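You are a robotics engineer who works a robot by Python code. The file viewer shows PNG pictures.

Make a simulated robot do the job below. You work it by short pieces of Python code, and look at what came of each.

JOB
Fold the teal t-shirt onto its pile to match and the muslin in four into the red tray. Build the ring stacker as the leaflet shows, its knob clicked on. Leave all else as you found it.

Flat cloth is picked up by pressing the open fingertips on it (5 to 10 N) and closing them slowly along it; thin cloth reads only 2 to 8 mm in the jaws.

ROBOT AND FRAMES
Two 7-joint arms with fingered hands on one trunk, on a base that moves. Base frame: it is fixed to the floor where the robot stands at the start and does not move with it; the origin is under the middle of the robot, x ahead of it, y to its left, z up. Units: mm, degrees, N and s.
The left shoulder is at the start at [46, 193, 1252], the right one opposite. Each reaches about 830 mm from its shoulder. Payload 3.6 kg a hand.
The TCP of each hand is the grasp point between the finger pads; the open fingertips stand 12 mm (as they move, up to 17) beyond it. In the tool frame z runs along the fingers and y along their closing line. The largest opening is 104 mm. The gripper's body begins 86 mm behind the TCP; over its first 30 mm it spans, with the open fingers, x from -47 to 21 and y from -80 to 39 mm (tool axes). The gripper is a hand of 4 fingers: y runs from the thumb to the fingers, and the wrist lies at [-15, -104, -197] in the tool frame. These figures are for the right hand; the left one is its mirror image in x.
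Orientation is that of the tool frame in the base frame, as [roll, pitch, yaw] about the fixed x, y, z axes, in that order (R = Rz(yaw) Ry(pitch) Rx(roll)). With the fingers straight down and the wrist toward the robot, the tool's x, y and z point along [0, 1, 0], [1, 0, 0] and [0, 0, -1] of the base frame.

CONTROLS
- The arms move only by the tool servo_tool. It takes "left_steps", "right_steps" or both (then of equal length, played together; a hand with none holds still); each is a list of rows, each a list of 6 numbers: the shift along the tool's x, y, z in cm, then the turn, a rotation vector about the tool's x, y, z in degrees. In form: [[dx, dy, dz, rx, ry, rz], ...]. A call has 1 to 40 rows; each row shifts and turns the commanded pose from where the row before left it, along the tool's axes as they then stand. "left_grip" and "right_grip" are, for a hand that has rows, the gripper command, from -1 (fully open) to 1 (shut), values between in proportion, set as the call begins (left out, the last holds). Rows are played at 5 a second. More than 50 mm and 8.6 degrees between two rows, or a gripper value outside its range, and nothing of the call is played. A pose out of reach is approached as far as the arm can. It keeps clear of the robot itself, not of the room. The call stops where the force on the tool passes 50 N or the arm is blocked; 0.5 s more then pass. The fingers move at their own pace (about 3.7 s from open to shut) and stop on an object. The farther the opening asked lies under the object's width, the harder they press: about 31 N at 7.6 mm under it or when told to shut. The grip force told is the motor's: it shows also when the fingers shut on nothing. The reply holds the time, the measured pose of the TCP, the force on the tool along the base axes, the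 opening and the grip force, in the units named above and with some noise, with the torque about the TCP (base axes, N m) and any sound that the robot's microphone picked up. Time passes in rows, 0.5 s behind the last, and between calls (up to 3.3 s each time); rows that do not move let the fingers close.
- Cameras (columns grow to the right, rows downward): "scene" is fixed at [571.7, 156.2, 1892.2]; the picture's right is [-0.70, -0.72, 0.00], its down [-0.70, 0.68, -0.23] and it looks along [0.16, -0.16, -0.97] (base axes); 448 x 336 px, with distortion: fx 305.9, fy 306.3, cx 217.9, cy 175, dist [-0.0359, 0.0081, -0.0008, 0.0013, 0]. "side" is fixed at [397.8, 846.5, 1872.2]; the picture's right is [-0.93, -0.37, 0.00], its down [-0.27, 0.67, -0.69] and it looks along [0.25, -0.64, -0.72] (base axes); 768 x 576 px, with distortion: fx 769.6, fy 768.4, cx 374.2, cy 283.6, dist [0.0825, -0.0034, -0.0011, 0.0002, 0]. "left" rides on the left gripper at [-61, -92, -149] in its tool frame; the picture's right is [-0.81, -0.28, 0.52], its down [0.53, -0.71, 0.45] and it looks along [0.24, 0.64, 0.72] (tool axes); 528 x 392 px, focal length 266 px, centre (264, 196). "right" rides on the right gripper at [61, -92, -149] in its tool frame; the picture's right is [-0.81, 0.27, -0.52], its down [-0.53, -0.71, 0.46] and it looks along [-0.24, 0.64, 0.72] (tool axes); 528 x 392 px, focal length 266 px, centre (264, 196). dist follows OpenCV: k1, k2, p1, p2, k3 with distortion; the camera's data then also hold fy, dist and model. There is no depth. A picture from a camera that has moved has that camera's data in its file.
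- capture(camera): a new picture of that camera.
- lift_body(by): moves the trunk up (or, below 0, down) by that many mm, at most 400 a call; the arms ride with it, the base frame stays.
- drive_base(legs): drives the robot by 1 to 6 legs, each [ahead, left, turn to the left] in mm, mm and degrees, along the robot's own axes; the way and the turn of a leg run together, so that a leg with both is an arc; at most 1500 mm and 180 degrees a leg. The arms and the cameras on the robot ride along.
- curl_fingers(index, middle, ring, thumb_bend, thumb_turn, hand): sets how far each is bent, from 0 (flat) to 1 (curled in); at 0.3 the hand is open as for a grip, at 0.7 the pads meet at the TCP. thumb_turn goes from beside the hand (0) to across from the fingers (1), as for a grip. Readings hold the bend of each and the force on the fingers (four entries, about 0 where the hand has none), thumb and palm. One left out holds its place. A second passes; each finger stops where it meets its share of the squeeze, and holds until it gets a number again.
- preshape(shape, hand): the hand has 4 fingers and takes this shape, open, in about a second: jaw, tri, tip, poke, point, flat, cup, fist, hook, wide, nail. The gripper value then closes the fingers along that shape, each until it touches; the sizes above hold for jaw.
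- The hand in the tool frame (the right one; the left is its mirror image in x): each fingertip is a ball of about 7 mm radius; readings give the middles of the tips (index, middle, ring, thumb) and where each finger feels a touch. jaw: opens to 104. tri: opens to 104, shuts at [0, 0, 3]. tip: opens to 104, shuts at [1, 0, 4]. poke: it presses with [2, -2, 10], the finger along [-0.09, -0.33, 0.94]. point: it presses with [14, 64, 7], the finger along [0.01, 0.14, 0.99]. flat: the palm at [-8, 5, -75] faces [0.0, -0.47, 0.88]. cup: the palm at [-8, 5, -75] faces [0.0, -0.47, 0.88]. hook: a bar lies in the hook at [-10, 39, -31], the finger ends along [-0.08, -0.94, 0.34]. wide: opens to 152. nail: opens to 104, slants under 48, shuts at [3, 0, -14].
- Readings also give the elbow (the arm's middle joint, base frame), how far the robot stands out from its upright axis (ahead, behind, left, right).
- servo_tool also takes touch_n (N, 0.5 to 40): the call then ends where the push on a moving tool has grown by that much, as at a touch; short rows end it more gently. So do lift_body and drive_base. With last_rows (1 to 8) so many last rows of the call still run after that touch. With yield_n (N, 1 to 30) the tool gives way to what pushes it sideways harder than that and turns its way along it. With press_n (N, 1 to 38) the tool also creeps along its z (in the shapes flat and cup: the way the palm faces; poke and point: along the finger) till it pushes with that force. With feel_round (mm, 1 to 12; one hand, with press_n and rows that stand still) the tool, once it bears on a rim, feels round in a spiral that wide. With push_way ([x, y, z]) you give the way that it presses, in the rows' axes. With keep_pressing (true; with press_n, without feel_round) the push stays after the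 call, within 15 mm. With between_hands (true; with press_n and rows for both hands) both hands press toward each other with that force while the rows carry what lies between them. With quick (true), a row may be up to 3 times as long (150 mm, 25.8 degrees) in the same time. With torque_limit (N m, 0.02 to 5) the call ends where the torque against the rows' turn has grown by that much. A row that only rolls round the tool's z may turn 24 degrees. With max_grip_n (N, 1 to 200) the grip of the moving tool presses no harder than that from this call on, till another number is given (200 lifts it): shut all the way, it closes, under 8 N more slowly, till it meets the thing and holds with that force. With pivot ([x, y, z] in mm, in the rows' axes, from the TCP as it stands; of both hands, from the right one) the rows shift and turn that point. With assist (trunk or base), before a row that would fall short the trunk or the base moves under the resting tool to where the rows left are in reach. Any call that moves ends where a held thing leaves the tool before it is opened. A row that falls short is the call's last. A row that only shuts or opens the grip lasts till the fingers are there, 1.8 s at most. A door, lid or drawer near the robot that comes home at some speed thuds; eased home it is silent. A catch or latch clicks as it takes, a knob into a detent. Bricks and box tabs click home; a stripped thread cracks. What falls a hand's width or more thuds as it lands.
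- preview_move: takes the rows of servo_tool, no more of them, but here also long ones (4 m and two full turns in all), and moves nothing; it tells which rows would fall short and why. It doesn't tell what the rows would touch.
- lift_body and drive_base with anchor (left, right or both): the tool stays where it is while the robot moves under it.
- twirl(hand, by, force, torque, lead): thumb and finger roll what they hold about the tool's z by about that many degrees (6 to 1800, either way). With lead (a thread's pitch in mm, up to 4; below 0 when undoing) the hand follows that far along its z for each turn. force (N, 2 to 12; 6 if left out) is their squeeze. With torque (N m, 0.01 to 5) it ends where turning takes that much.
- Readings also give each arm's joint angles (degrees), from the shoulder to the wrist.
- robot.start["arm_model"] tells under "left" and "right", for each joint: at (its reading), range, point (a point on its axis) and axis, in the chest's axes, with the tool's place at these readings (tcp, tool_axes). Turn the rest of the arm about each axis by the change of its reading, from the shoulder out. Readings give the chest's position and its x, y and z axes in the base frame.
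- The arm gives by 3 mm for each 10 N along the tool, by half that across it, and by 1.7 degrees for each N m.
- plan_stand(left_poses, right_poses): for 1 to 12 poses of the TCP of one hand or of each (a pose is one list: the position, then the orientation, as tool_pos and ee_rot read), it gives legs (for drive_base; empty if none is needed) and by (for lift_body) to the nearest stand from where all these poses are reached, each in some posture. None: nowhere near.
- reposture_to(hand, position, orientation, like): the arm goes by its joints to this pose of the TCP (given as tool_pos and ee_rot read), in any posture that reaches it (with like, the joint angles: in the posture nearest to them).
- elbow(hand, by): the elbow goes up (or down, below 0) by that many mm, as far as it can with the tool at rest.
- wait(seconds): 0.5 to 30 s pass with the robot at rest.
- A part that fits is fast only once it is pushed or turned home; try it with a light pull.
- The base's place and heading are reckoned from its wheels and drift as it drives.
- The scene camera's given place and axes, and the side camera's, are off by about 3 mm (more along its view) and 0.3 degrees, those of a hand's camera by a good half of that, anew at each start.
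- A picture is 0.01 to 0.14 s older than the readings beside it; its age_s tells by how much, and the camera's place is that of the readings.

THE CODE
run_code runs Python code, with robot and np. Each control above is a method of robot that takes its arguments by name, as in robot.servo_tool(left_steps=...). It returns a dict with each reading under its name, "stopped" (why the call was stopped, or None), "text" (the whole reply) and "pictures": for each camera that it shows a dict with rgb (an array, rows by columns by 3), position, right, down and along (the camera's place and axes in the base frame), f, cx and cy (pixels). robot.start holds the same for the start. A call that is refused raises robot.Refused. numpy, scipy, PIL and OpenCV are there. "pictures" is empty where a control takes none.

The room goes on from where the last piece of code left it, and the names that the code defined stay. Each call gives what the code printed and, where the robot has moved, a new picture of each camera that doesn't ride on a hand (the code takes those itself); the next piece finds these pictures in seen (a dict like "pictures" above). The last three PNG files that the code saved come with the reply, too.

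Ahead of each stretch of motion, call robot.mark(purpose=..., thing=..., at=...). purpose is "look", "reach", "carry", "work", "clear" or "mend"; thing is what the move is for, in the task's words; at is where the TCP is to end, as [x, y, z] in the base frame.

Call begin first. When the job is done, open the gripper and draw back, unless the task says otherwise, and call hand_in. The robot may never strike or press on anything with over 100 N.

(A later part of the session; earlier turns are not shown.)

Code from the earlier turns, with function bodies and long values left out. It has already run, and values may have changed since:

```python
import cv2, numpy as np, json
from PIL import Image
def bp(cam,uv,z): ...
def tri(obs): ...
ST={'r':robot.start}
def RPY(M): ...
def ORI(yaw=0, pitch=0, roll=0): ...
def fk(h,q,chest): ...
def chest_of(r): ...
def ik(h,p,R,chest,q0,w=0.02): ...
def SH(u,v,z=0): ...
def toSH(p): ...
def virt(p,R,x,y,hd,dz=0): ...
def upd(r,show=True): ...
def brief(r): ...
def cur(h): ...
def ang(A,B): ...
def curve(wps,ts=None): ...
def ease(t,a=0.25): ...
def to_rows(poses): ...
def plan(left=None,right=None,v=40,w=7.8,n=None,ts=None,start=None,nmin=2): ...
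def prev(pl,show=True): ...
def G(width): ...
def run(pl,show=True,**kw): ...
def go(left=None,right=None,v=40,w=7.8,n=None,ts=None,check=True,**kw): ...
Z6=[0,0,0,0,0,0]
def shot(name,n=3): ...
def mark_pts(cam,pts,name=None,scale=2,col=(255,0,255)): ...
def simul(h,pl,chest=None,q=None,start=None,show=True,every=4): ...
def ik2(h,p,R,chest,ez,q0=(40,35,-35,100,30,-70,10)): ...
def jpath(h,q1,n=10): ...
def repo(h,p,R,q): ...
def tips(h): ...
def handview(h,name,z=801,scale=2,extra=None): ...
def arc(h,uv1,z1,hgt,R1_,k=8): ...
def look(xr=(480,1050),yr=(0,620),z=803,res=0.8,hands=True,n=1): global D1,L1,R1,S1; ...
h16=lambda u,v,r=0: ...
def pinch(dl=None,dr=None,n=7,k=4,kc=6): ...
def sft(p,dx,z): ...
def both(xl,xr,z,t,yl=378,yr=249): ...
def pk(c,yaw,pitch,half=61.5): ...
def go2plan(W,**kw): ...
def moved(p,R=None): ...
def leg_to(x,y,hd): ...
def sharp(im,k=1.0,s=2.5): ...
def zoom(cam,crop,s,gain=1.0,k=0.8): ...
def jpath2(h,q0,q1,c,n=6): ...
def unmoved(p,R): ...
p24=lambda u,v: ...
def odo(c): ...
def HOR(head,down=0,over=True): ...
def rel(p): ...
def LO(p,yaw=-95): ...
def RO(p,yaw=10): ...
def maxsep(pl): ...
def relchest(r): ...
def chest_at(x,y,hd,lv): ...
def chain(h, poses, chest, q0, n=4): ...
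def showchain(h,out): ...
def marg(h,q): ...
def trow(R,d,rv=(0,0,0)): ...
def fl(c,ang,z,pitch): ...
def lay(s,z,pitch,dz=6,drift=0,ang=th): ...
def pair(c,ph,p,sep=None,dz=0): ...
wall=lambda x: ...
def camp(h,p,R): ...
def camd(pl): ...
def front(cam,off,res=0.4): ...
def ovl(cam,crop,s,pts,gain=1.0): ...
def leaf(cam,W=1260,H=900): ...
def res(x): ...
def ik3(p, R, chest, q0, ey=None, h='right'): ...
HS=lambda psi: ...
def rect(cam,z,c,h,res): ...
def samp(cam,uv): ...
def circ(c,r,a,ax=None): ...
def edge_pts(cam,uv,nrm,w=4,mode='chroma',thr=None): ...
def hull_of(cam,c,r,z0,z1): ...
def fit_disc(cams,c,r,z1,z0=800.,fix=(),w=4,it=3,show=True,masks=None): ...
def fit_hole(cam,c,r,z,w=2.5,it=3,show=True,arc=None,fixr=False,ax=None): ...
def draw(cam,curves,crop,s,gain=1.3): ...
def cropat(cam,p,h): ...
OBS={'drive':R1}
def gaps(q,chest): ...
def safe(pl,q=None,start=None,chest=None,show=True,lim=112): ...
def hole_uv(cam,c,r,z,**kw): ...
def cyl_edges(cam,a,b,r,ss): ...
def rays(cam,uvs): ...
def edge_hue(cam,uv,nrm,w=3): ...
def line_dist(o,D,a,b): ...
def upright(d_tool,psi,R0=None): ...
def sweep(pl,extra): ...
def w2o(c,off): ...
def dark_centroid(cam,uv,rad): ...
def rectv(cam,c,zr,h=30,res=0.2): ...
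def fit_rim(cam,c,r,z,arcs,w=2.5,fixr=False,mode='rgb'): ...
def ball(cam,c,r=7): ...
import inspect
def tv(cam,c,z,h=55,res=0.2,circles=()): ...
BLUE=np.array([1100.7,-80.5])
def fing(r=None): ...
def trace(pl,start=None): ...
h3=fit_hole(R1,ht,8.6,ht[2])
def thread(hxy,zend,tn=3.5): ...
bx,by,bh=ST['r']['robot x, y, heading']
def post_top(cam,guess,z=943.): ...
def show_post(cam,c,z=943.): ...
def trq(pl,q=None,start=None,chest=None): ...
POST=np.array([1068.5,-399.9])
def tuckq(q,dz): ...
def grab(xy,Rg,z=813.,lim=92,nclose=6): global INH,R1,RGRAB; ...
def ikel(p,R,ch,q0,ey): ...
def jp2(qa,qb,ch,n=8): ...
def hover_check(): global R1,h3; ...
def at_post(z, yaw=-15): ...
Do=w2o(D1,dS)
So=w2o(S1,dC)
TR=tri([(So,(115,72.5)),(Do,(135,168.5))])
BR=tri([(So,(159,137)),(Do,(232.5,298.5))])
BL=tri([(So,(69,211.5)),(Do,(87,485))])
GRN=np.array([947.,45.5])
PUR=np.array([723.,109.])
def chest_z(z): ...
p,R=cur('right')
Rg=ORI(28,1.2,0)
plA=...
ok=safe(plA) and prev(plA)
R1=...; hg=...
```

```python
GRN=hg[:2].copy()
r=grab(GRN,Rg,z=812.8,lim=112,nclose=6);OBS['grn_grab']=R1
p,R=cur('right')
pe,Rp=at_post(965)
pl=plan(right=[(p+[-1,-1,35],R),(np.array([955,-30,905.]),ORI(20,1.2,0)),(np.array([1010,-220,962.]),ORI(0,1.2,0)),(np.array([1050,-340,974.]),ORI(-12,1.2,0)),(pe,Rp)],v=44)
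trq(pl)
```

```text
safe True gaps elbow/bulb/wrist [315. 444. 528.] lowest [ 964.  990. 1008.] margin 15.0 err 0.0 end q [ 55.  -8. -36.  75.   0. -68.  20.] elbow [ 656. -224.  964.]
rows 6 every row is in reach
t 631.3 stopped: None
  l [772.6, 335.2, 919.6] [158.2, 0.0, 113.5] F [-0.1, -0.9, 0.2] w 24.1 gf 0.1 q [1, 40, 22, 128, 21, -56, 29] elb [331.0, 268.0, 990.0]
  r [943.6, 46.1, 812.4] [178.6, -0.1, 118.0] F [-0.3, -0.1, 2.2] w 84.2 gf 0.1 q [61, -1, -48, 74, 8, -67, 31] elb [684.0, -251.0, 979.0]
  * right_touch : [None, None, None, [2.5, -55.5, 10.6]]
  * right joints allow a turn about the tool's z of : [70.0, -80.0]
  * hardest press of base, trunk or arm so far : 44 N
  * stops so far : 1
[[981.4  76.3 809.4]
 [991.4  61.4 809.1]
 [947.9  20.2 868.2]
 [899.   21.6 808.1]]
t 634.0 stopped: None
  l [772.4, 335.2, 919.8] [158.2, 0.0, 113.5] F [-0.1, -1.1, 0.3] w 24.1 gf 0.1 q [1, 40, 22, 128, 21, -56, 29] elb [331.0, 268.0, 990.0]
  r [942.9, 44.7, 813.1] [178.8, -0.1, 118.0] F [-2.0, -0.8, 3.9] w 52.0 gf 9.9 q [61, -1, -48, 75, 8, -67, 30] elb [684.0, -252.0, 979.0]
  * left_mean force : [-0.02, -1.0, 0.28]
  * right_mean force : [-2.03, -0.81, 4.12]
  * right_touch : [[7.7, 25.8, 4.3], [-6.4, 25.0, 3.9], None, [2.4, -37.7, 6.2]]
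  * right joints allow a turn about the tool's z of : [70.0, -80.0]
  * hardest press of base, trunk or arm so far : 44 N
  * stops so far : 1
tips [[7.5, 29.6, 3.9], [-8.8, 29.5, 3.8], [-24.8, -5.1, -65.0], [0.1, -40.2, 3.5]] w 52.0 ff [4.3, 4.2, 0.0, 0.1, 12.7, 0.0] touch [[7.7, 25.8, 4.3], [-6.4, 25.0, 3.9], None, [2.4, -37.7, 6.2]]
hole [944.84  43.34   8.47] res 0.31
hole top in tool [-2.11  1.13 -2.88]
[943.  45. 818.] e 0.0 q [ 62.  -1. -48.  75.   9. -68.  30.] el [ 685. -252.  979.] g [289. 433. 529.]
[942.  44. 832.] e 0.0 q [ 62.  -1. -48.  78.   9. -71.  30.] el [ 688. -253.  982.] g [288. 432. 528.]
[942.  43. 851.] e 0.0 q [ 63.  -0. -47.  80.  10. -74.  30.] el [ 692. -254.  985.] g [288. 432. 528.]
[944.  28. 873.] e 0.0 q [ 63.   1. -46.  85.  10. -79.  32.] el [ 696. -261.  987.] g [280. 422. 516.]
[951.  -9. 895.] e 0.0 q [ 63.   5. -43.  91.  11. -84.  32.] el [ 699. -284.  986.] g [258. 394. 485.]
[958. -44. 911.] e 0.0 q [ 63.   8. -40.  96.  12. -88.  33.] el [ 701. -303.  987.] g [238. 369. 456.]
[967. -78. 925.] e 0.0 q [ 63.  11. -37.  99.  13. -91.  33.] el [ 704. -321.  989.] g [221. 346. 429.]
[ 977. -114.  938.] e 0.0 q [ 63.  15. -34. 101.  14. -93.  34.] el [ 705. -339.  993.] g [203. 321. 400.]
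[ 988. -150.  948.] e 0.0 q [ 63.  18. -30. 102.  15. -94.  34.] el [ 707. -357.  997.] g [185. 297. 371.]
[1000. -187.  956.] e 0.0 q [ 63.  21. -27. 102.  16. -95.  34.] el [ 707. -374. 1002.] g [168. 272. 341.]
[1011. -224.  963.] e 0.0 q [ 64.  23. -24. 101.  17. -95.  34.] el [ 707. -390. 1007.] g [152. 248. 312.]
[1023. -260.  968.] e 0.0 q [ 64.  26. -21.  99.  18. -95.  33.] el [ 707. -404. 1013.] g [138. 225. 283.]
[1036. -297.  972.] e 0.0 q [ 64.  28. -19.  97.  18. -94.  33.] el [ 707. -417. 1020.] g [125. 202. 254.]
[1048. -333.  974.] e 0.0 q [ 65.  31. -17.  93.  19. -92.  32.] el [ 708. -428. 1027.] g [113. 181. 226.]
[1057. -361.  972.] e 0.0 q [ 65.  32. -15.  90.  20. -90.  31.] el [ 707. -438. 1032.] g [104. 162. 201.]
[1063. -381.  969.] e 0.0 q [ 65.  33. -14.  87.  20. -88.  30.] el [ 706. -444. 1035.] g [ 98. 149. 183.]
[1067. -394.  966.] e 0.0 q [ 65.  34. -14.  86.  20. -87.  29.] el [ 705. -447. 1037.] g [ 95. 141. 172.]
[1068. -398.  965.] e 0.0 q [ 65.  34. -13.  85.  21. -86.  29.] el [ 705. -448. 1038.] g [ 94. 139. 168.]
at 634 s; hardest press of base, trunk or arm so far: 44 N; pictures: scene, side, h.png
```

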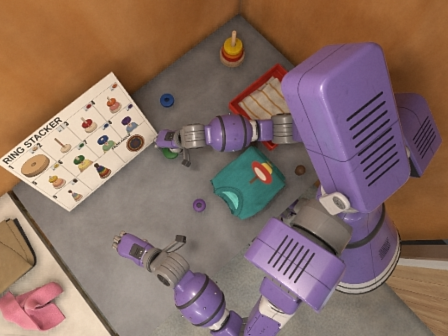

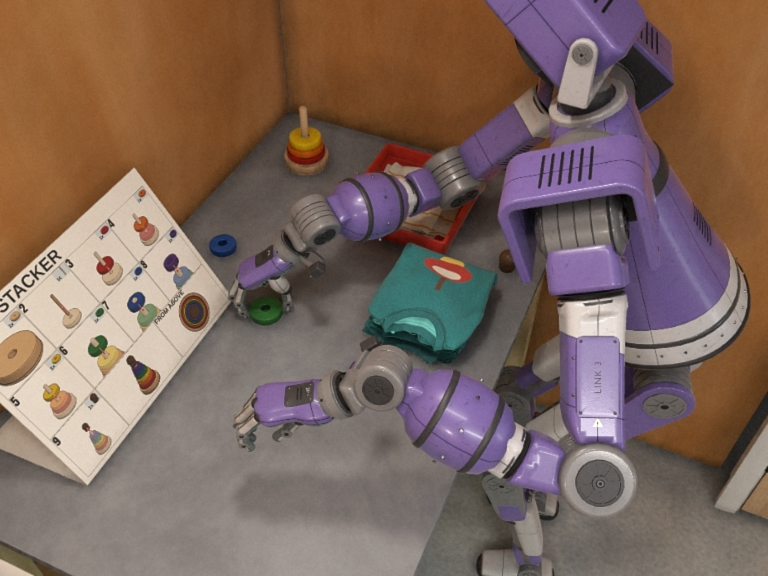

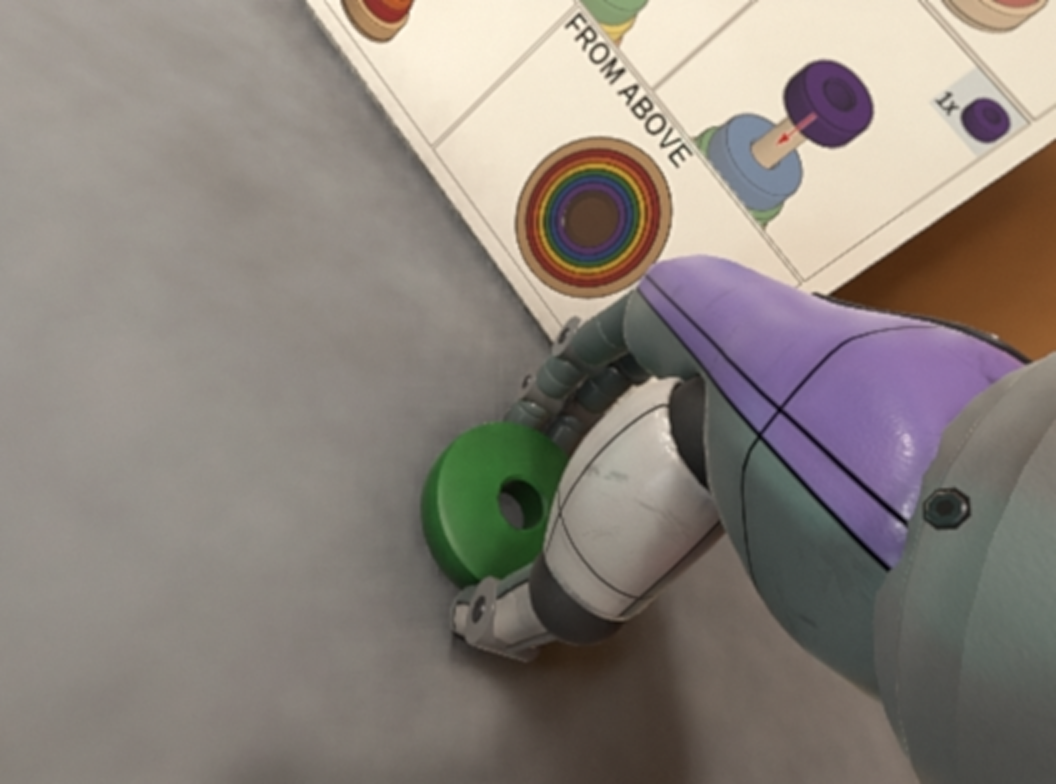

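```python
h=fit_hole(R1,bp(R1,np.array([260.,252.]),816)[:2],8.6,816);p,R=cur('right');INH=R.T@(np.r_[h[:2],816]-p);print(INH.round(2))
Image.fromarray(tv(R1,h,816,circles=[h,(h[0],h[1],31)])).save('t1.png')
ch=chest_of(ST['r']);pe,Rp=at_post(968)
plA=plan(right=[(p+[-1,-1,35],R),(np.array([950,-10,915.]),ORI(22,1.2,0)),(np.array([975,-130,968.]),ORI(10,1.2,0))],v=44)
safe(plA);qa,sa=safe.end
qb,e=ikel(pe,Rp,ch,np.array([64,24,0,83,9,-88,17.]),-385);print(qb.round(),e);jp2(qa,qb,ch)
```

```text
hole [938.52  43.15   8.66] res 0.14
[ 0.69 -4.53 -2.99]
safe True gaps elbow/bulb/wrist [198. 310. 385.] lowest [ 980. 1004. 1019.] margin 17.0 err 0.0 end q [ 65.  16. -31. 104.  16. -98.  33.] elbow [ 713. -345. 1001.]
[ 65.  20.   4.  83.   5. -89.  13.] 1.054042136903276e-05
0.0 [ 975. -130.  968.] [179.   0. 100.] el [ 713. -345. 1001.]
0.12 [ 998. -160.  973.] [178.   0.  97.] el [ 714. -350. 1003.]
0.25 [1018. -192.  976.] [178.   0.  93.] el [ 715. -354. 1005.]
0.38 [1035. -226.  978.] [177.   0.  90.] el [ 715. -359. 1007.]
0.5 [1049. -260.  979.] [177.   0.  87.] el [ 716. -364. 1008.]
0.62 [1060. -296.  979.] [177.   0.  84.] el [ 716. -370. 1010.]
0.75 [1067. -331.  977.] [178.   0.  81.] el [ 716. -375. 1012.]
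0.88 [1071. -367.  973.] [178.  -0.  78.] el [ 716. -380. 1013.]
1.0 [1073. -402.  968.] [179.  -0.  75.] el [ 715. -385. 1015.]
at 634 s; hardest press of base, trunk or arm so far: 44 N; pictures: t1.png
```

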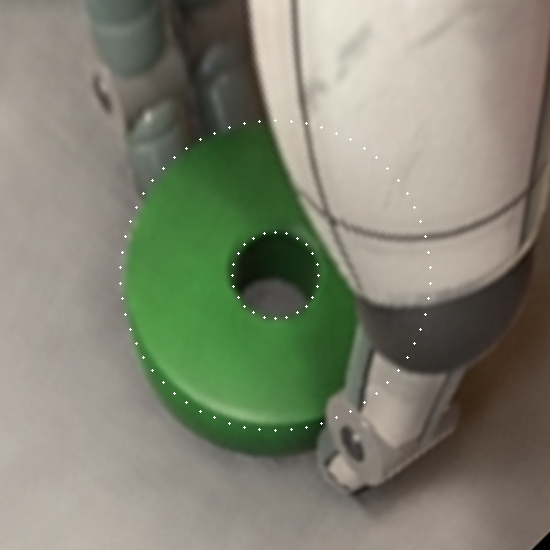

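```python
for ye in (-15,-30,-40):
  pe,Rp=at_post(966,ye)
  for nm,w in (('fwd',[(np.array([975,-30,905.]),ORI(20,1.2,0)),(np.array([1070,-140,950.]),ORI(10,1.2,0)),(np.array([1100,-310,975.]),ORI(ye/2,1.2,0))]),
             ('back',[(np.array([935,-30,905.]),ORI(20,1.2,0)),(np.array([920,-220,955.]),ORI(0,1.2,0)),(np.array([990,-365,975.]),ORI(ye*0.8,1.2,0))]),
             ('yawfirst',[(np.array([960,-30,905.]),ORI(5,1.2,0)),(np.array([1020,-180,955.]),ORI(ye,1.2,0)),(np.array([1055,-330,975.]),ORI(ye,1.2,0))])):
    pl=plan(right=[(p+[-1,-1,35],R)]+w+[(pe,Rp)],v=44);print(ye,nm,end=' ');safe(pl)
```

```text
-15 fwd safe False gaps elbow/bulb/wrist [ 89. 134. 164.] lowest [ 979.  999. 1012.] margin 22.0 err 0.0 end q [ 67.  36. -15.  83.  22. -85.  29.] elbow [ 707. -453. 1044.]
-15 back safe False gaps elbow/bulb/wrist [ 77. 137. 164.] lowest [ 972.  999. 1012.] margin 10.0 err 0.0 end q [ 66.  33. -12.  83.  20. -86.  27.] elbow [ 708. -444. 1038.]
-15 yawfirst safe False gaps elbow/bulb/wrist [101. 139. 164.] lowest [ 979. 1000. 1013.] margin 15.0 err 0.0 end q [ 66.  33. -11.  83.  19. -86.  26.] elbow [ 708. -441. 1036.]
-30 fwd safe False gaps elbow/bulb/wrist [108. 158. 191.] lowest [ 979.  999. 1012.] margin 22.0 err 0.0 end q [ 68.  32. -17.  82.  12. -92.  42.] elbow [ 717. -435. 1043.]
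-30 back safe False gaps elbow/bulb/wrist [ 93. 159. 191.] lowest [ 972.  999. 1012.] margin 9.0 err 0.0 end q [ 68.  30. -14.  82.   9. -92.  40.] elbow [ 717. -427. 1038.]
-30 yawfirst safe True gaps elbow/bulb/wrist [120. 163. 191.] lowest [ 979.  999. 1013.] margin 8.0 err 0.0 end q [ 68.  29. -12.  82.   8. -92.  39.] elbow [ 717. -422. 1035.]
-40 fwd safe True gaps elbow/bulb/wrist [122. 174. 208.] lowest [ 979.  999. 1012.] margin 19.0 err 0.0 end q [ 70.  30. -18.  80.   6. -96.  50.] elbow [ 725. -421. 1044.]
-40 back safe False gaps elbow/bulb/wrist [102. 174. 208.] lowest [ 972.  999. 1012.] margin 7.0 err 0.0 end q [ 70.  28. -15.  80.   3. -96.  49.] elbow [ 725. -414. 1040.]
-40 yawfirst safe True gaps elbow/bulb/wrist [135. 179. 208.] lowest [ 979.  999. 1012.] margin 5.0 err 0.0 end q [ 69.  27. -13.  80.   1. -96.  47.] elbow [ 725. -408. 1037.]
at 634 s; hardest press of base, trunk or arm so far: 44 N; pictures: none, as the robot has not moved
```

```python
pe,Rp=at_post(967)
robot.mark(purpose='carry',thing='green ring',at=[1073.,-402.,885.])
if safe(plA) and prev(plA):
    r=run(plA);fing()
    if not r['stopped']:
        ch=chest_of(ST['r']);qa=np.array(r['right_joint angles'])
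        R1=shot('right',3);p,R=cur('right');ht=p+R@INH;h=fit_hole(R1,ht,8.6,ht[2]);INH=R.T@(np.r_[h[:2],ht[2]]-p);print(INH.round(2))
        pe,Rp=at_post(967)
        qb,e=ikel(pe,Rp,ch,np.array([64,24,0,83,9,-88,17.]),-388)
        zs=[fk('right',qa+(qb-qa)*s,ch)[0][2] for s in np.linspace(0.3,1,8)];print(np.round(zs))
        if min(zs)>964:
            r=repo('right',pe,Rp,qb);fing();hover_check()
```

```text
safe True gaps elbow/bulb/wrist [198. 310. 385.] lowest [ 980. 1004. 1019.] margin 17.0 err 0.0 end q [ 65.  16. -31. 104.  16. -98.  33.] elbow [ 713. -345. 1001.]
rows 8 every row is in reach
t 636.1 stopped: None
  l [772.6, 335.2, 919.6] [158.3, 0.0, 113.5] F [-0.2, -1.3, 0.4] w 24.1 gf 0.0 q [1, 40, 21, 128, 21, -56, 29] elb [331.0, 268.0, 991.0]
  r [974.8, -130.8, 966.3] [178.6, -0.1, 100.2] F [-0.3, -0.2, -0.7] w 51.7 gf 10.1 q [68, 21, -38, 105, 21, -95, 39] elb [723.0, -369.0, 1017.0]
  * right_touch : [[8.2, 24.5, 4.4], [-6.9, 24.5, 4.2], None, [0.9, -34.4, 2.7]]
  * right joints allow a turn about the tool's z of : [40.0, -140.0]
  * hardest press of base, trunk or arm so far : 44 N
  * stops so far : 1
tips [[9.3, 29.3, 3.5], [-8.8, 29.5, 3.8], [-24.8, -5.1, -65.0], [-0.5, -39.6, 3.1]] w 51.7 ff [5.0, 5.0, 0.0, 0.1, 9.8, 0.0] touch [[8.2, 24.5, 4.4], [-6.9, 24.5, 4.2], None, [0.9, -34.4, 2.7]]
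hole [ 970.51 -130.52    8.65] res 0.1
[ 1.04 -4.1  -2.98]
[984. 986. 988. 987. 985. 980. 975. 967.]
t 637.8 stopped: None
  l [772.8, 335.3, 919.6] [158.2, 0.0, 113.5] F [-0.2, -0.9, 0.0] w 24.1 gf 0.0 q [1, 40, 21, 128, 21, -55, 29] elb [331.0, 268.0, 991.0]
  r [1072.6, -402.0, 967.1] [178.8, -0.1, 75.1] F [-0.5, 0.1, -0.6] w 51.1 gf 10.9 q [65, 21, 4, 83, 6, -89, 13] elb [714.0, -388.0, 1015.0]
  * right_touch : [[8.8, 25.2, 3.9], [-7.3, 25.0, 3.6], None, [0.6, -33.4, 3.4]]
  * hardest press of base, trunk or arm so far : 44 N
  * stops so far : 1
tips [[9.3, 29.3, 3.5], [-8.8, 29.5, 3.8], [-24.9, -3.9, -65.5], [-0.5, -39.6, 3.1]] w 51.1 ff [5.1, 4.9, 0.0, 0.0, 9.9, 0.0] touch [[8.8, 25.2, 3.9], [-7.3, 25.0, 3.6], None, [0.6, -33.4, 3.4]]
hole [1068.82 -399.9     8.59] res 0.13
expected [1068.85 -399.93  970.  ] post [1068.5 -399.9]
base [1069.61 -399.33   50.  ]
at 638 s; hardest press of base, trunk or arm so far: 44 N; pictures: scene, side, h.png, v.png
```

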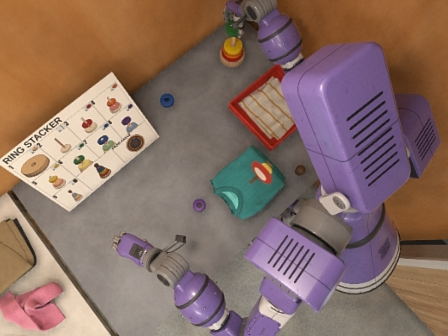

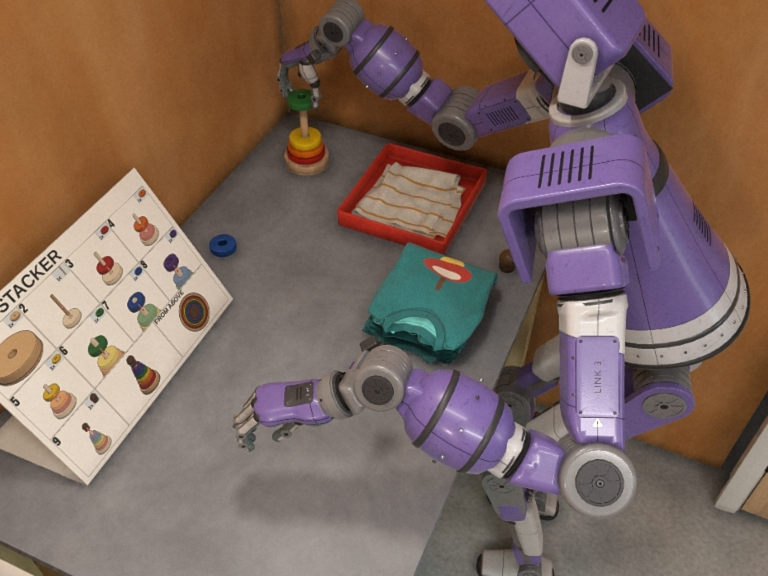

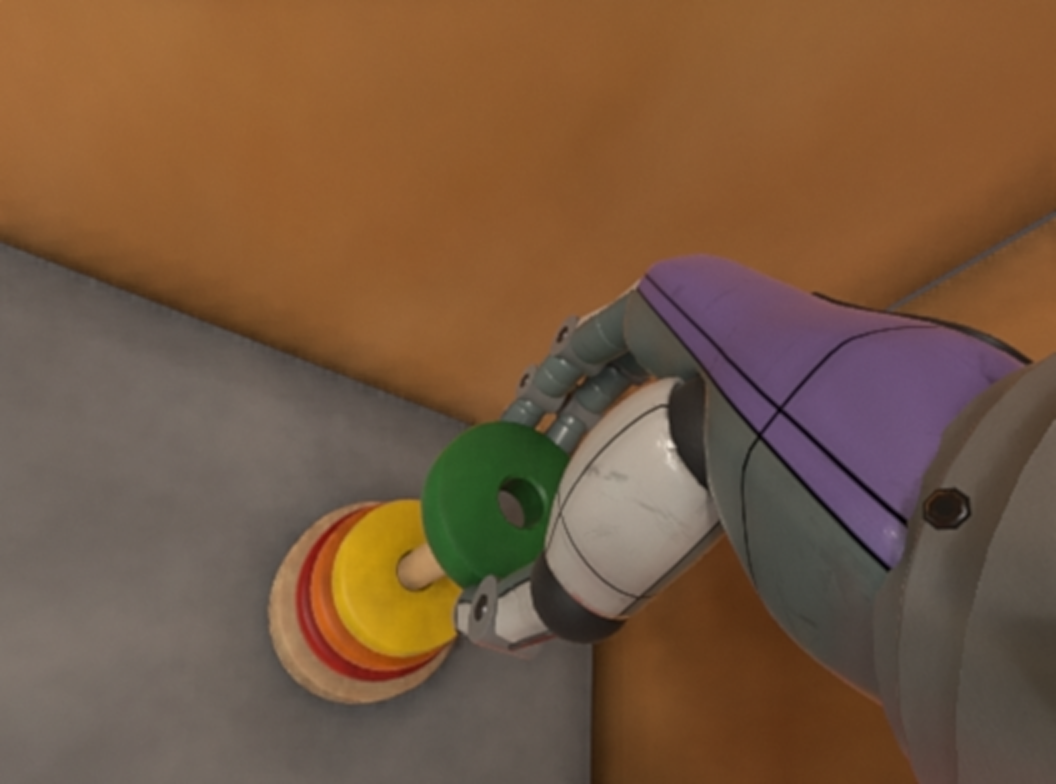

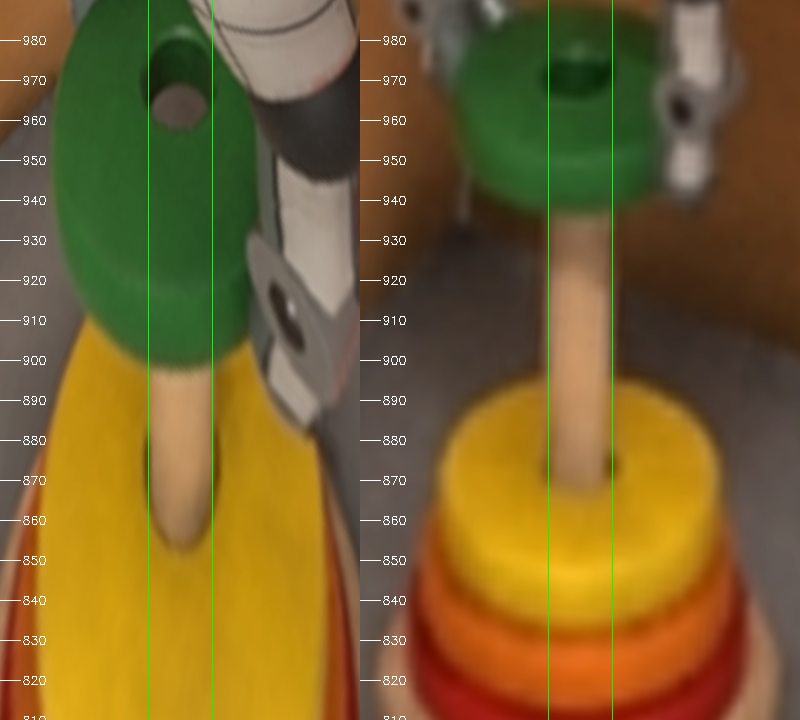

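```python
r=thread(h3[:2],885.3,tn=3.0)
R1=shot('right',3)
Image.fromarray(cv2.resize(R1['rgb'],None,fx=2,fy=2,interpolation=cv2.INTER_CUBIC)).save('h.png')
# wall foot behind the blue ring
c=OBS['red_hover'];print([bp(c,np.array(u,float),801).round() for u in ((30,46),(120,88),(250,150))])
p,R=cur('right');Rb=ORI(8,1.2,0)
plA=plan(right=[(p+[0,0,40],R),(p+[0,2,80],R),(np.array([1078,-340,977.]),ORI(-11,1.2,0)),(np.array([1092,-170,930.]),ORI(2,1.2,0)),(np.r_[BLUE+[-2,-3],862],Rb)],v=44)
trq(plA);prev(plA)
```

```text
safe True gaps elbow/bulb/wrist [155. 160. 164.] lowest [ 988. 1043. 1080.] margin 26.0 err 0.0 end q [ 58.  19.   4.  78.   5. -77.  14.] elbow [ 689. -384.  988.]
t 642.1 stopped: None
  l [772.7, 335.3, 919.6] [158.2, 0.0, 113.5] F [-0.5, -0.9, 0.4] w 24.1 gf 0.0 q [1, 40, 21, 128, 21, -55, 29] elb [331.0, 268.0, 991.0]
  r [1071.8, -401.8, 885.3] [178.7, 0.0, 75.1] F [-0.4, -0.3, -0.6] w 52.4 gf 10.0 q [58, 19, 4, 79, 5, -77, 14] elb [689.0, -384.0, 987.0]
  * right_touch : [[8.1, 26.2, 4.4], [-6.7, 25.4, 3.9], None, [2.7, -34.5, 2.4]]
  * right joints allow a turn about the tool's z of : [80.0, -80.0]
  * hardest press of base, trunk or arm so far : 44 N
  * stops so far : 1
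tips [[7.6, 29.9, 3.9], [-8.8, 29.5, 3.8], [-24.9, -3.9, -65.5], [1.0, -38.3, 3.2]] w 52.4 ff [5.6, 4.8, 0.0, 0.0, 10.0, 0.1] touch [[8.1, 26.2, 4.4], [-6.7, 25.4, 3.9], None, [2.7, -34.5, 2.4]]
[array([1218.,   -7.,  801.]), array([1217.,  -82.,  801.]), array([1215., -231.,  801.])]
[1072. -402.  890.] e 0.0 q [ 58.  19.   4.  79.   5. -78.  14.] el [ 690. -384.  989.] g [157. 162. 165.]
[1072. -402.  906.] e 0.0 q [ 59.  20.   4.  80.   5. -80.  14.] el [ 694. -385.  993.] g [156. 161. 165.]
[1072. -402.  931.] e 0.0 q [ 61.  20.   4.  82.   5. -84.  14.] el [ 702. -386. 1001.] g [155. 161. 165.]
[1072. -400.  966.] e 0.0 q [ 65.  20.   4.  84.   6. -89.  13.] el [ 713. -387. 1013.] g [156. 162. 167.]
[1075. -366.  975.] e 0.0 q [ 66.  18.   1.  84.   5. -91.  14.] el [ 721. -372. 1017.] g [171. 185. 195.]
[1079. -325.  976.] e 0.0 q [ 68.  15.  -2.  84.   3. -91.  15.] el [ 726. -352. 1018.] g [190. 216. 232.]
[1083. -287.  971.] e 0.0 q [ 69.  12.  -4.  82.   3. -90.  16.] el [ 729. -335. 1018.] g [208. 242. 265.]
[1086. -249.  961.] e 0.0 q [ 69.   9.  -7.  80.   2. -88.  16.] el [ 730. -317. 1018.] g [226. 269. 298.]
[1089. -212.  948.] e 0.0 q [ 69.   6.  -9.  77.   1. -85.  17.] el [ 730. -299. 1018.] g [243. 295. 329.]
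[1091. -178.  933.] e 0.0 q [ 70.   3. -12.  73.   0. -81.  17.] el [ 730. -283. 1020.] g [260. 319. 359.]
[1094. -145.  916.] e 0.0 q [ 71.   0. -13.  68.  -1. -77.  18.] el [ 730. -267. 1023.] g [276. 342. 387.]
[1096. -118.  895.] e 0.0 q [ 71.  -2. -15.  62.  -2. -72.  18.] el [ 729. -253. 1026.] g [290. 363. 411.]
[1098.  -98.  877.] e 0.0 q [ 72.  -4. -16.  56.  -2. -68.  19.] el [ 730. -242. 1030.] g [301. 377. 428.]
[1098.  -87.  866.] e 0.0 q [ 73.  -5. -17.  53.  -3. -65.  19.] el [ 731. -236. 1033.] g [307. 385. 438.]
[1099.  -84.  862.] e 0.0 q [ 73.  -5. -17.  51.  -3. -64.  19.] el [ 731. -234. 1035.] g [309. 388. 441.]
rows 15 every row is in reach
at 642 s; hardest press of base, trunk or arm so far: 44 N; pictures: scene, side, h.png
```

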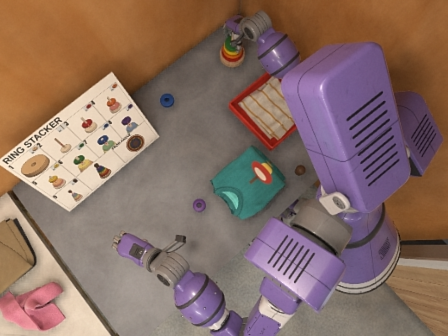

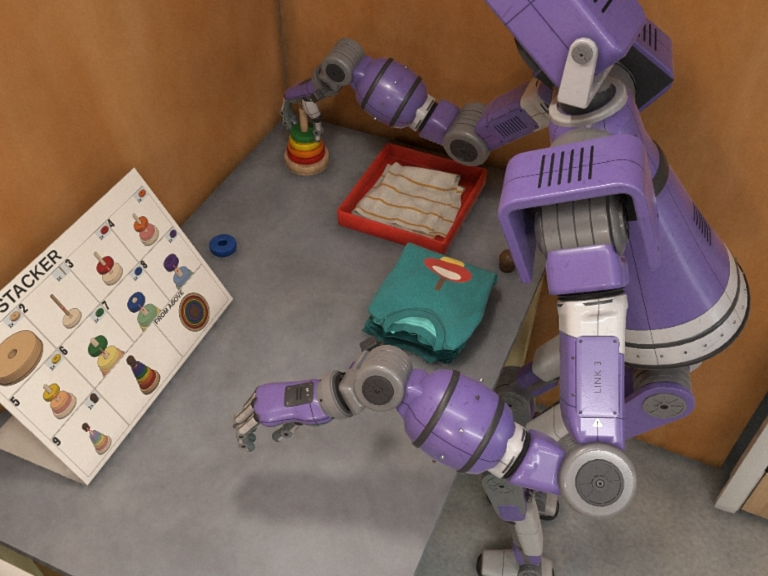

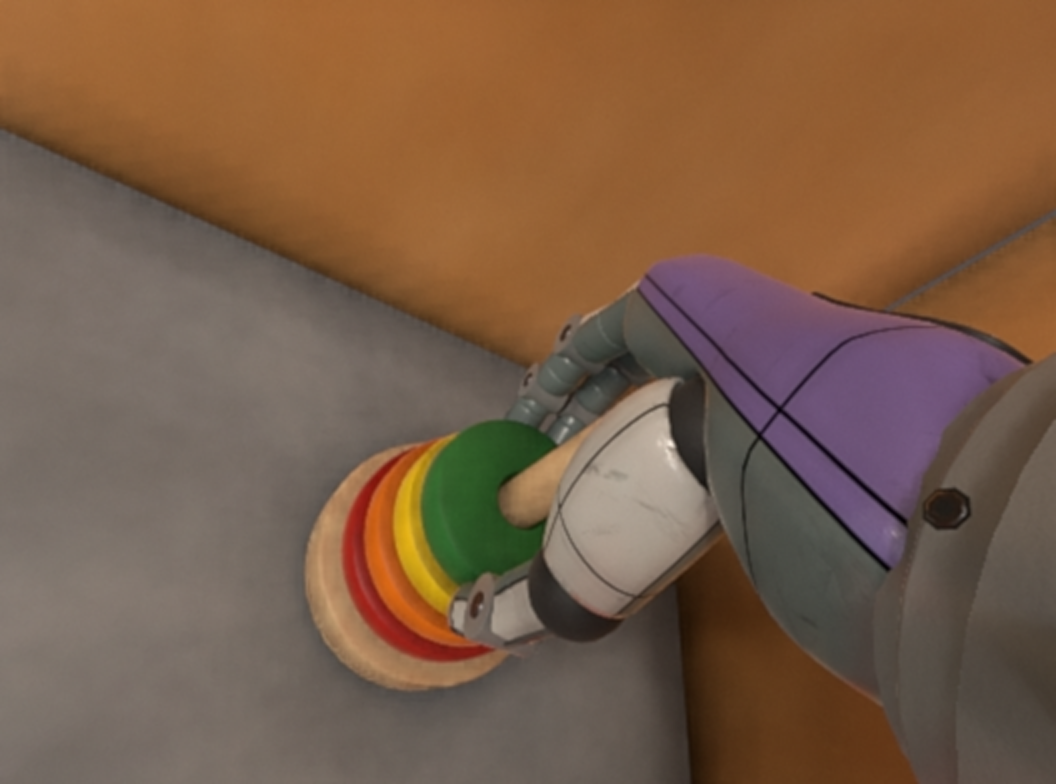

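```python
if safe(plA):
    robot.mark(purpose='clear',thing='green ring',at=[1072.,-401.,966.])
    r=run({'right_steps':[Z6]*2},right_grip=G(78));fing()
    if r['right_gripper_width']>66:
        robot.mark(purpose='reach',thing='blue ring',at=[1100.7,-80.5,813.5])
        r=run(plA)
        R1=shot('right',3);OBS['blue_hover']=R1
        Image.fromarray(cv2.resize(R1['rgb'],None,fx=2,fy=2,interpolation=cv2.INTER_CUBIC)).save('h.png')
        hb=fit_hole(R1,BLUE,8.6,816)
        Image.fromarray(tv(R1,hb,816,circles=[hb,(hb[0],hb[1],27)])).save('t1.png')
```

```text
safe True gaps elbow/bulb/wrist [155. 161. 165.] lowest [ 989. 1046. 1057.] margin 18.0 err 0.0 end q [ 73.  -5. -17.  51.  -3. -64.  19.] elbow [ 731. -234. 1035.]
t 643.7 stopped: None
  l [772.7, 335.3, 919.6] [158.2, 0.0, 113.5] F [-0.4, -1.0, 0.2] w 24.1 gf 0.0 q [1, 40, 21, 128, 21, -55, 29] elb [331.0, 268.0, 991.0]
  r [1071.8, -401.9, 885.6] [178.7, 0.1, 75.1] F [-0.2, -0.3, -0.5] w 78.1 gf 0.0 q [58, 19, 4, 79, 5, -77, 14] elb [689.0, -384.0, 988.0]
  * left_mean force : [-0.38, -0.88, 0.32]
  * right_mean force : [-0.3, -0.28, -0.49]
  * right joints allow a turn about the tool's z of : [80.0, -80.0]
  * hardest press of base, trunk or arm so far : 44 N
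  * stops so far : 1
tips [[9.2, 45.6, 4.3], [-8.6, 45.8, 4.1], [-25.2, -6.8, -56.3], [0.1, -46.2, 2.8]] w 78.1 ff [0.0, 0.0, 0.0, 0.0, 0.0, 0.0] touch [[8.1, 26.2, 4.4], [-6.7, 25.4, 3.9], None, [2.7, -34.5, 2.4]]
t 647.0 stopped: None
  l [772.7, 335.3, 919.6] [158.2, 0.0, 113.5] F [-0.2, -0.7, 0.2] w 24.1 gf 0.1 q [1, 40, 21, 128, 21, -56, 29] elb [331.0, 268.0, 990.0]
  r [1098.6, -84.1, 862.5] [179.1, 0.0, 98.0] F [-0.4, -0.3, -0.5] w 78.1 gf 0.0 q [77, 2, -34, 51, 11, -64, 29] elb [746.0, -263.0, 1046.0]
  * right joints allow a turn about the tool's z of : [40.0, -50.0]
  * hardest press of base, trunk or arm so far : 44 N
  * stops so far : 1
hole [1100.16  -80.13    8.99] res 0.17
at 647 s; hardest press of base, trunk or arm so far: 44 N; pictures: scene, side, h.png, t1.png
```

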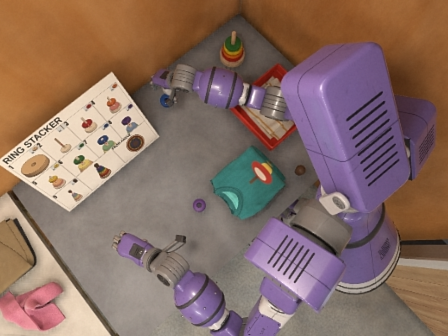

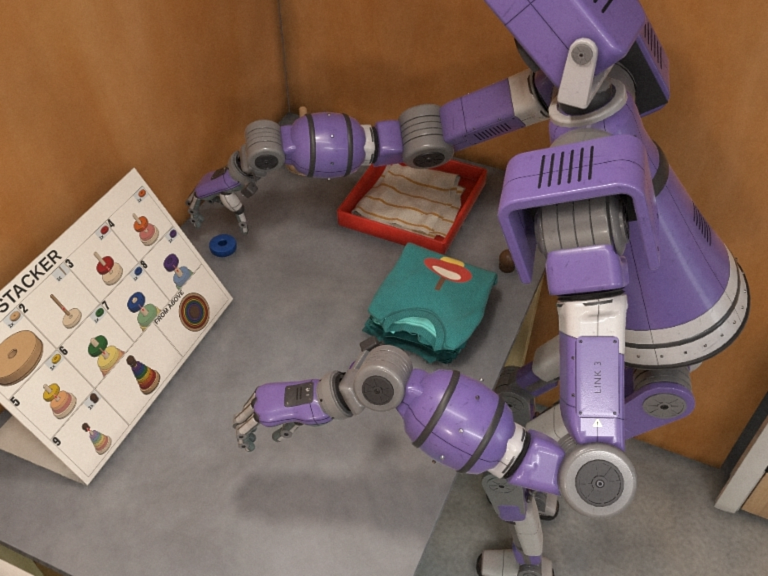

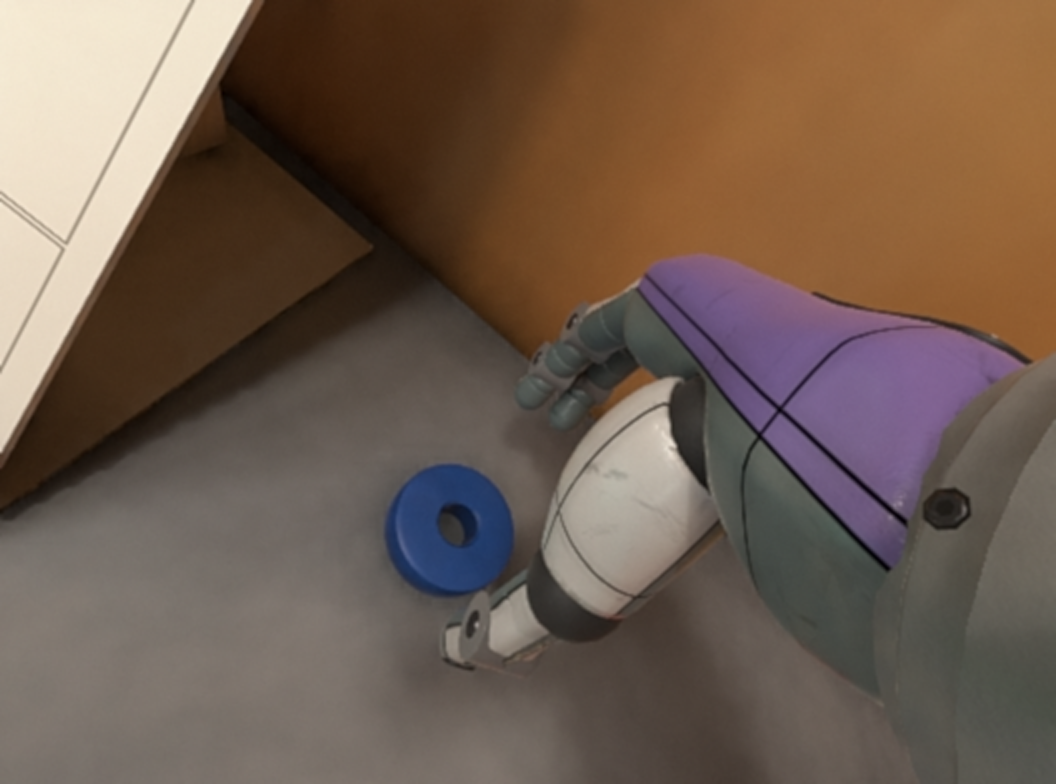

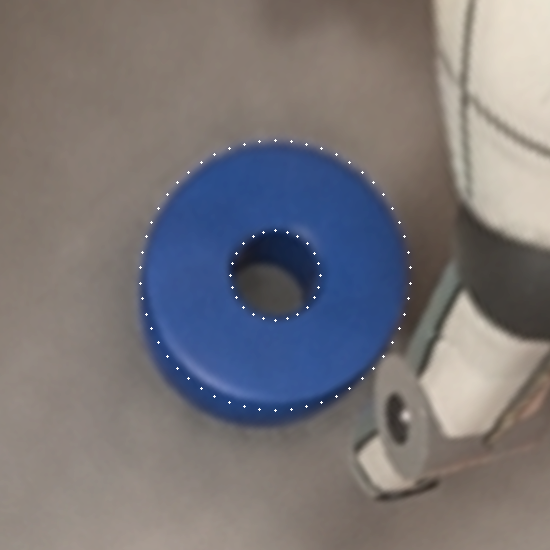

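```python
BLUE=hb[:2].copy();Rb=ORI(8,0.5,0)
r=grab(BLUE,Rb,z=813.6,lim=112,nclose=6);OBS['blue_grab']=R1
p,R=cur('right');ch=chest_of(ST['r'])
pe,Rp=at_post(966)
pl=plan(right=[(p+[-1,-1,30],R),(np.array([1092,-130,905.]),ORI(3,0.5,0)),(np.array([1080,-250,962.]),ORI(-8,0.5,0)),(np.array([1072,-345,974.]),ORI(-14,0.5,0)),(pe,Rp)],v=44)
safe(pl)
plA=plan(right=[(p+[-1,-1,30],R),(np.array([1092,-125,905.]),ORI(4,0.5,0)),(np.array([1083,-195,955.]),ORI(-2,0.5,0))],v=44)
safe(plA);qa,sa=safe.end
qb,e=ikel(pe,Rp,ch,np.array([64,24,0,83,9,-88,17.]),-388);jp2(qa,qb,ch)
```

```text
safe True gaps elbow/bulb/wrist [283. 378. 442.] lowest [1046. 1025. 1010.] margin 14.0 err 0.0 end q [ 78.  -1. -35.  39.  10. -53.  29.] elbow [ 744. -246. 1049.]
rows 5 every row is in reach
t 648.4 stopped: None
  l [772.7, 335.2, 919.6] [158.2, 0.0, 113.5] F [-0.1, -0.5, 0.3] w 24.1 gf 0.1 q [1, 40, 21, 128, 21, -56, 29] elb [331.0, 268.0, 990.0]
  r [1100.6, -79.5, 814.0] [179.0, -0.1, 98.0] F [-0.3, -0.2, -0.1] w 78.1 gf 0.1 q [77, -1, -34, 39, 9, -53, 29] elb [743.0, -246.0, 1047.0]
  * right joints allow a turn about the tool's z of : [20.0, -30.0]
  * hardest press of base, trunk or arm so far : 44 N
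  * stops so far : 1
[[1144.5  -64.   810.5]
 [1147.2  -81.6  810.7]
 [1095.9 -106.2  868.7]
 [1054.9  -85.8  810.4]]
t 651.2 stopped: None
  l [772.7, 335.3, 919.6] [158.2, 0.0, 113.5] F [-0.3, -0.4, 0.4] w 24.1 gf 0.0 q [1, 40, 21, 128, 21, -56, 29] elb [331.0, 268.0, 990.0]
  r [1100.5, -79.6, 813.9] [179.0, -0.1, 98.0] F [-0.3, -0.2, -0.4] w 45.4 gf 10.0 q [77, -1, -34, 39, 9, -53, 29] elb [743.0, -246.0, 1047.0]
  * left_mean force : [-0.27, -0.57, 0.36]
  * right_mean force : [-0.37, -0.19, -0.29]
  * right_touch : [[6.6, 24.1, 3.7], [-7.8, 23.5, 4.3], None, [-1.2, -27.1, 2.8]]
  * right joints allow a turn about the tool's z of : [20.0, -30.0]
  * hardest press of base, trunk or arm so far : 44 N
  * stops so far : 1
tips [[9.4, 27.5, 3.7], [-8.2, 29.4, 3.8], [-24.0, -4.8, -65.7], [0.1, -32.2, 2.4]] w 45.4 ff [4.5, 5.3, 0.0, 0.1, 9.6, 0.0] touch [[6.6, 24.1, 3.7], [-7.8, 23.5, 4.3], None, [-1.2, -27.1, 2.8]]
hole [1099.22  -81.2     9.07] res 0.21
hole top in tool [-1.4  -1.45 -2.13]
safe False gaps elbow/bulb/wrist [ 97. 139. 167.] lowest [1036. 1028. 1016.] margin 16.0 err 0.0 end q [ 66.  34. -12.  84.  20. -86.  27.] elbow [ 707. -445. 1038.]
safe True gaps elbow/bulb/wrist [205. 290. 347.] lowest [1039. 1030. 1020.] margin 17.0 err 0.0 end q [ 74.  15. -27.  77.  13. -86.  31.] elbow [ 745. -339. 1039.]
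0.0 [1083. -195.  955.] [180.   0.  88.] el [ 745. -339. 1039.]
0.12 [1085. -218.  958.] [179.  -0.  87.] el [ 741. -345. 1036.]
0.25 [1087. -241.  960.] [179.  -1.  85.] el [ 738. -351. 1032.]
0.38 [1087. -266.  962.] [179.  -1.  84.] el [ 734. -357. 1029.]
0.5 [1087. -291.  963.] [179.  -1.  82.] el [ 731. -363. 1026.]
0.62 [1085. -317.  964.] [179.  -1.  80.] el [ 727. -369. 1022.]
0.75 [1081. -344.  965.] [179.  -1.  79.] el [ 722. -376. 1019.]
0.88 [1077. -371.  966.] [179.  -0.  77.] el [ 718. -382. 1016.]
1.0 [1070. -399.  966.] [179.  -0.  75.] el [ 713. -388. 1013.]
at 651 s; hardest press of base, trunk or arm so far: 44 N; pictures: scene, side, h.png
```

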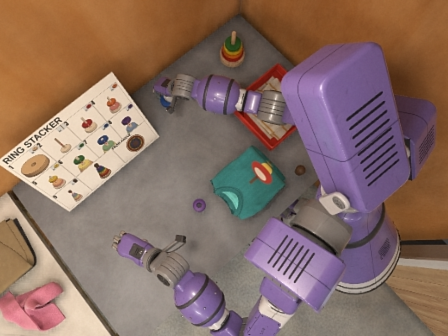

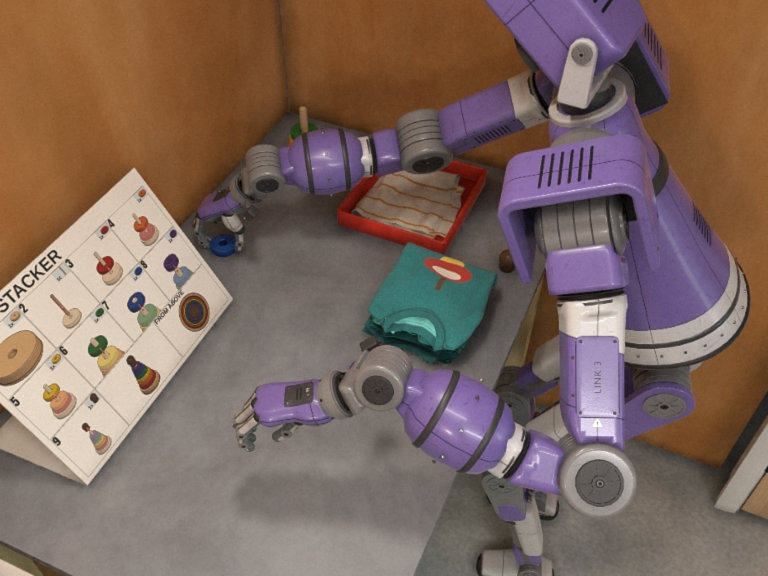

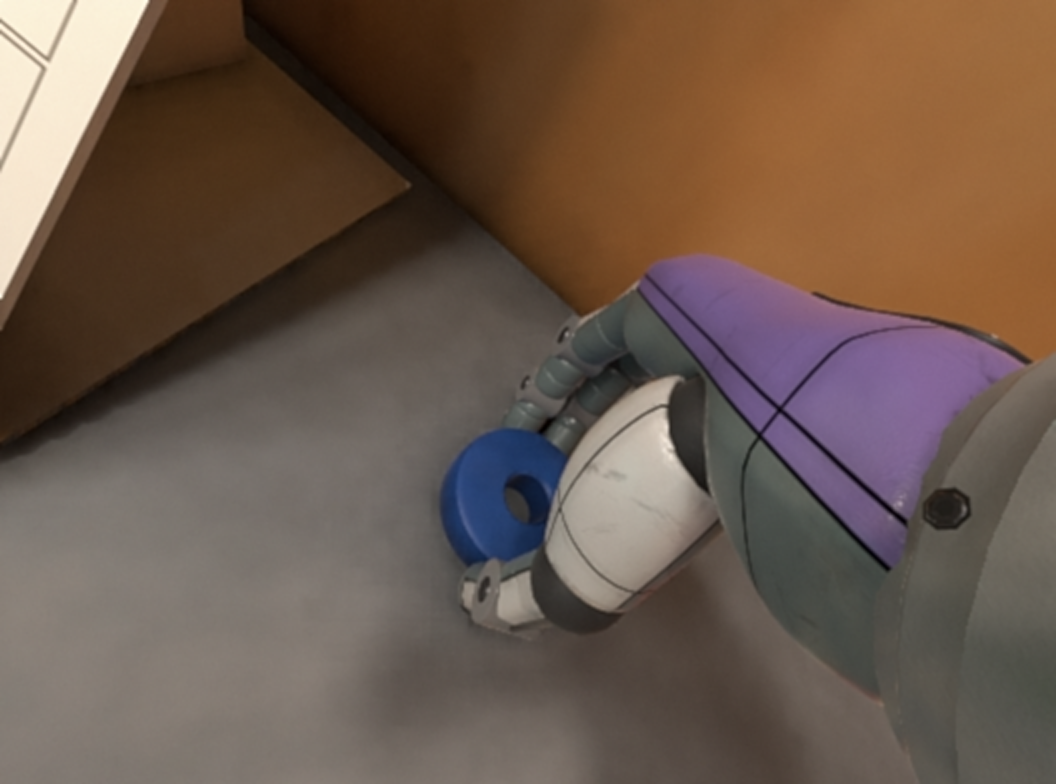

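```python
plA=plan(right=[(p+[-1,-1,30],R),(np.array([1092,-120,910.]),ORI(4,0.5,0)),(np.array([1083,-190,964.]),ORI(-2,0.5,0))],v=44)
robot.mark(purpose='carry',thing='blue ring',at=[1070.,-399.,902.])
def go_post(z=967,ey=-388,like=(64,24,0,83,9,-88,17)):
    global INH,R1
    ch=chest_of(ST['r']);qa=np.array(ST['r']['right_joint angles'])
    R1=shot('right',3);p,R=cur('right');ht=p+R@INH;h=fit_hole(R1,ht,8.6,ht[2]);INH=R.T@(np.r_[h[:2],ht[2]]-p);print(INH.round(2))
    pe,Rp=at_post(z)
    qb,e=ikel(pe,Rp,ch,np.array(like,float),ey)
    zs=[fk('right',qa+(qb-qa)*s,ch)[0][2] for s in np.linspace(0.3,1,8)];print(np.round(zs),qb.round(),round(e,2))
    if min(zs)>z-3 and e<1:
        r=repo('right',pe,Rp,qb);fing();hover_check()
if safe(plA) and prev(plA):
    r=run(plA);fing()
    if not r['stopped']: go_post()
    p,R=cur('right');Image.fromarray(tv(R1,h3,(p+R@INH)[2],h=35,res=0.12,circles=[h3,(h3[0],h3[1],26.8)])).save('t1.png')
```

```text
safe True gaps elbow/bulb/wrist [209. 295. 352.] lowest [1042. 1030. 1020.] margin 17.0 err 0.0 end q [ 75.  14. -27.  77.  13. -87.  31.] elbow [ 748. -335. 1044.]
rows 7 every row is in reach
t 653.2 stopped: None
  l [772.7, 335.3, 919.5] [158.3, 0.0, 113.5] F [0.0, -0.4, 0.1] w 24.1 gf 0.1 q [1, 40, 21, 128, 21, -56, 29] elb [331.0, 268.0, 990.0]
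  r [1083.1, -190.7, 964.2] [179.7, 0.1, 88.0] F [-0.8, -0.1, -0.7] w 45.4 gf 10.2 q [76, 15, -27, 77, 14, -87, 31] elb [749.0, -337.0, 1045.0]
  * right_touch : [[6.8, 23.9, 4.6], [-8.8, 24.3, 4.3], None, [-1.2, -27.1, 2.4]]
  * right joints allow a turn about the tool's z of : [70.0, -80.0]
  * hardest press of base, trunk or arm so far : 44 N
  * stops so far : 1
tips [[9.4, 27.5, 3.7], [-8.2, 29.4, 3.8], [-24.0, -4.8, -65.7], [-0.4, -33.5, 3.3]] w 45.4 ff [4.5, 5.3, 0.0, 0.1, 9.6, 0.0] touch [[6.8, 23.9, 4.6], [-8.8, 24.3, 4.3], None, [-1.2, -27.1, 2.4]]
hole [1081.88 -192.42    9.  ] res 0.21
[-1.76 -1.14 -2.13]
[968. 968. 968. 969. 968. 968. 968. 967.] [ 65.  21.   3.  84.   6. -90.  14.] 0.0
t 654.6 stopped: None
  l [772.6, 335.4, 919.4] [158.3, 0.0, 113.5] F [-0.4, -1.1, 0.2] w 24.1 gf 0.0 q [1, 40, 21, 128, 21, -56, 29] elb [331.0, 268.0, 990.0]
  r [1070.1, -398.7, 967.1] [178.8, -0.4, 74.8] F [-0.4, 0.1, -0.8] w 45.4 gf 10.4 q [65, 21, 4, 84, 6, -90, 14] elb [713.0, -388.0, 1013.0]
  * right_touch : [[7.0, 23.6, 3.6], [-8.7, 23.5, 3.1], None, [-1.1, -26.9, 2.6]]
  * hardest press of base, trunk or arm so far : 44 N
  * stops so far : 1
tips [[9.4, 27.5, 3.7], [-8.2, 29.4, 3.8], [-24.0, -4.8, -65.7], [-0.4, -33.5, 3.3]] w 45.4 ff [4.5, 5.3, 0.0, 0.0, 9.6, 0.1] touch [[7.0, 23.6, 3.6], [-8.7, 23.5, 3.1], None, [-1.1, -26.9, 2.6]]
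hole [1068.56 -399.28    8.76] res 0.16
expected [1068.49 -400.11  969.19] post [1068.5 -399.9]
base [1069.48 -399.98   50.  ]
at 655 s; hardest press of base, trunk or arm so far: 44 N; pictures: scene, side, h.png, v.png, t1.png
```

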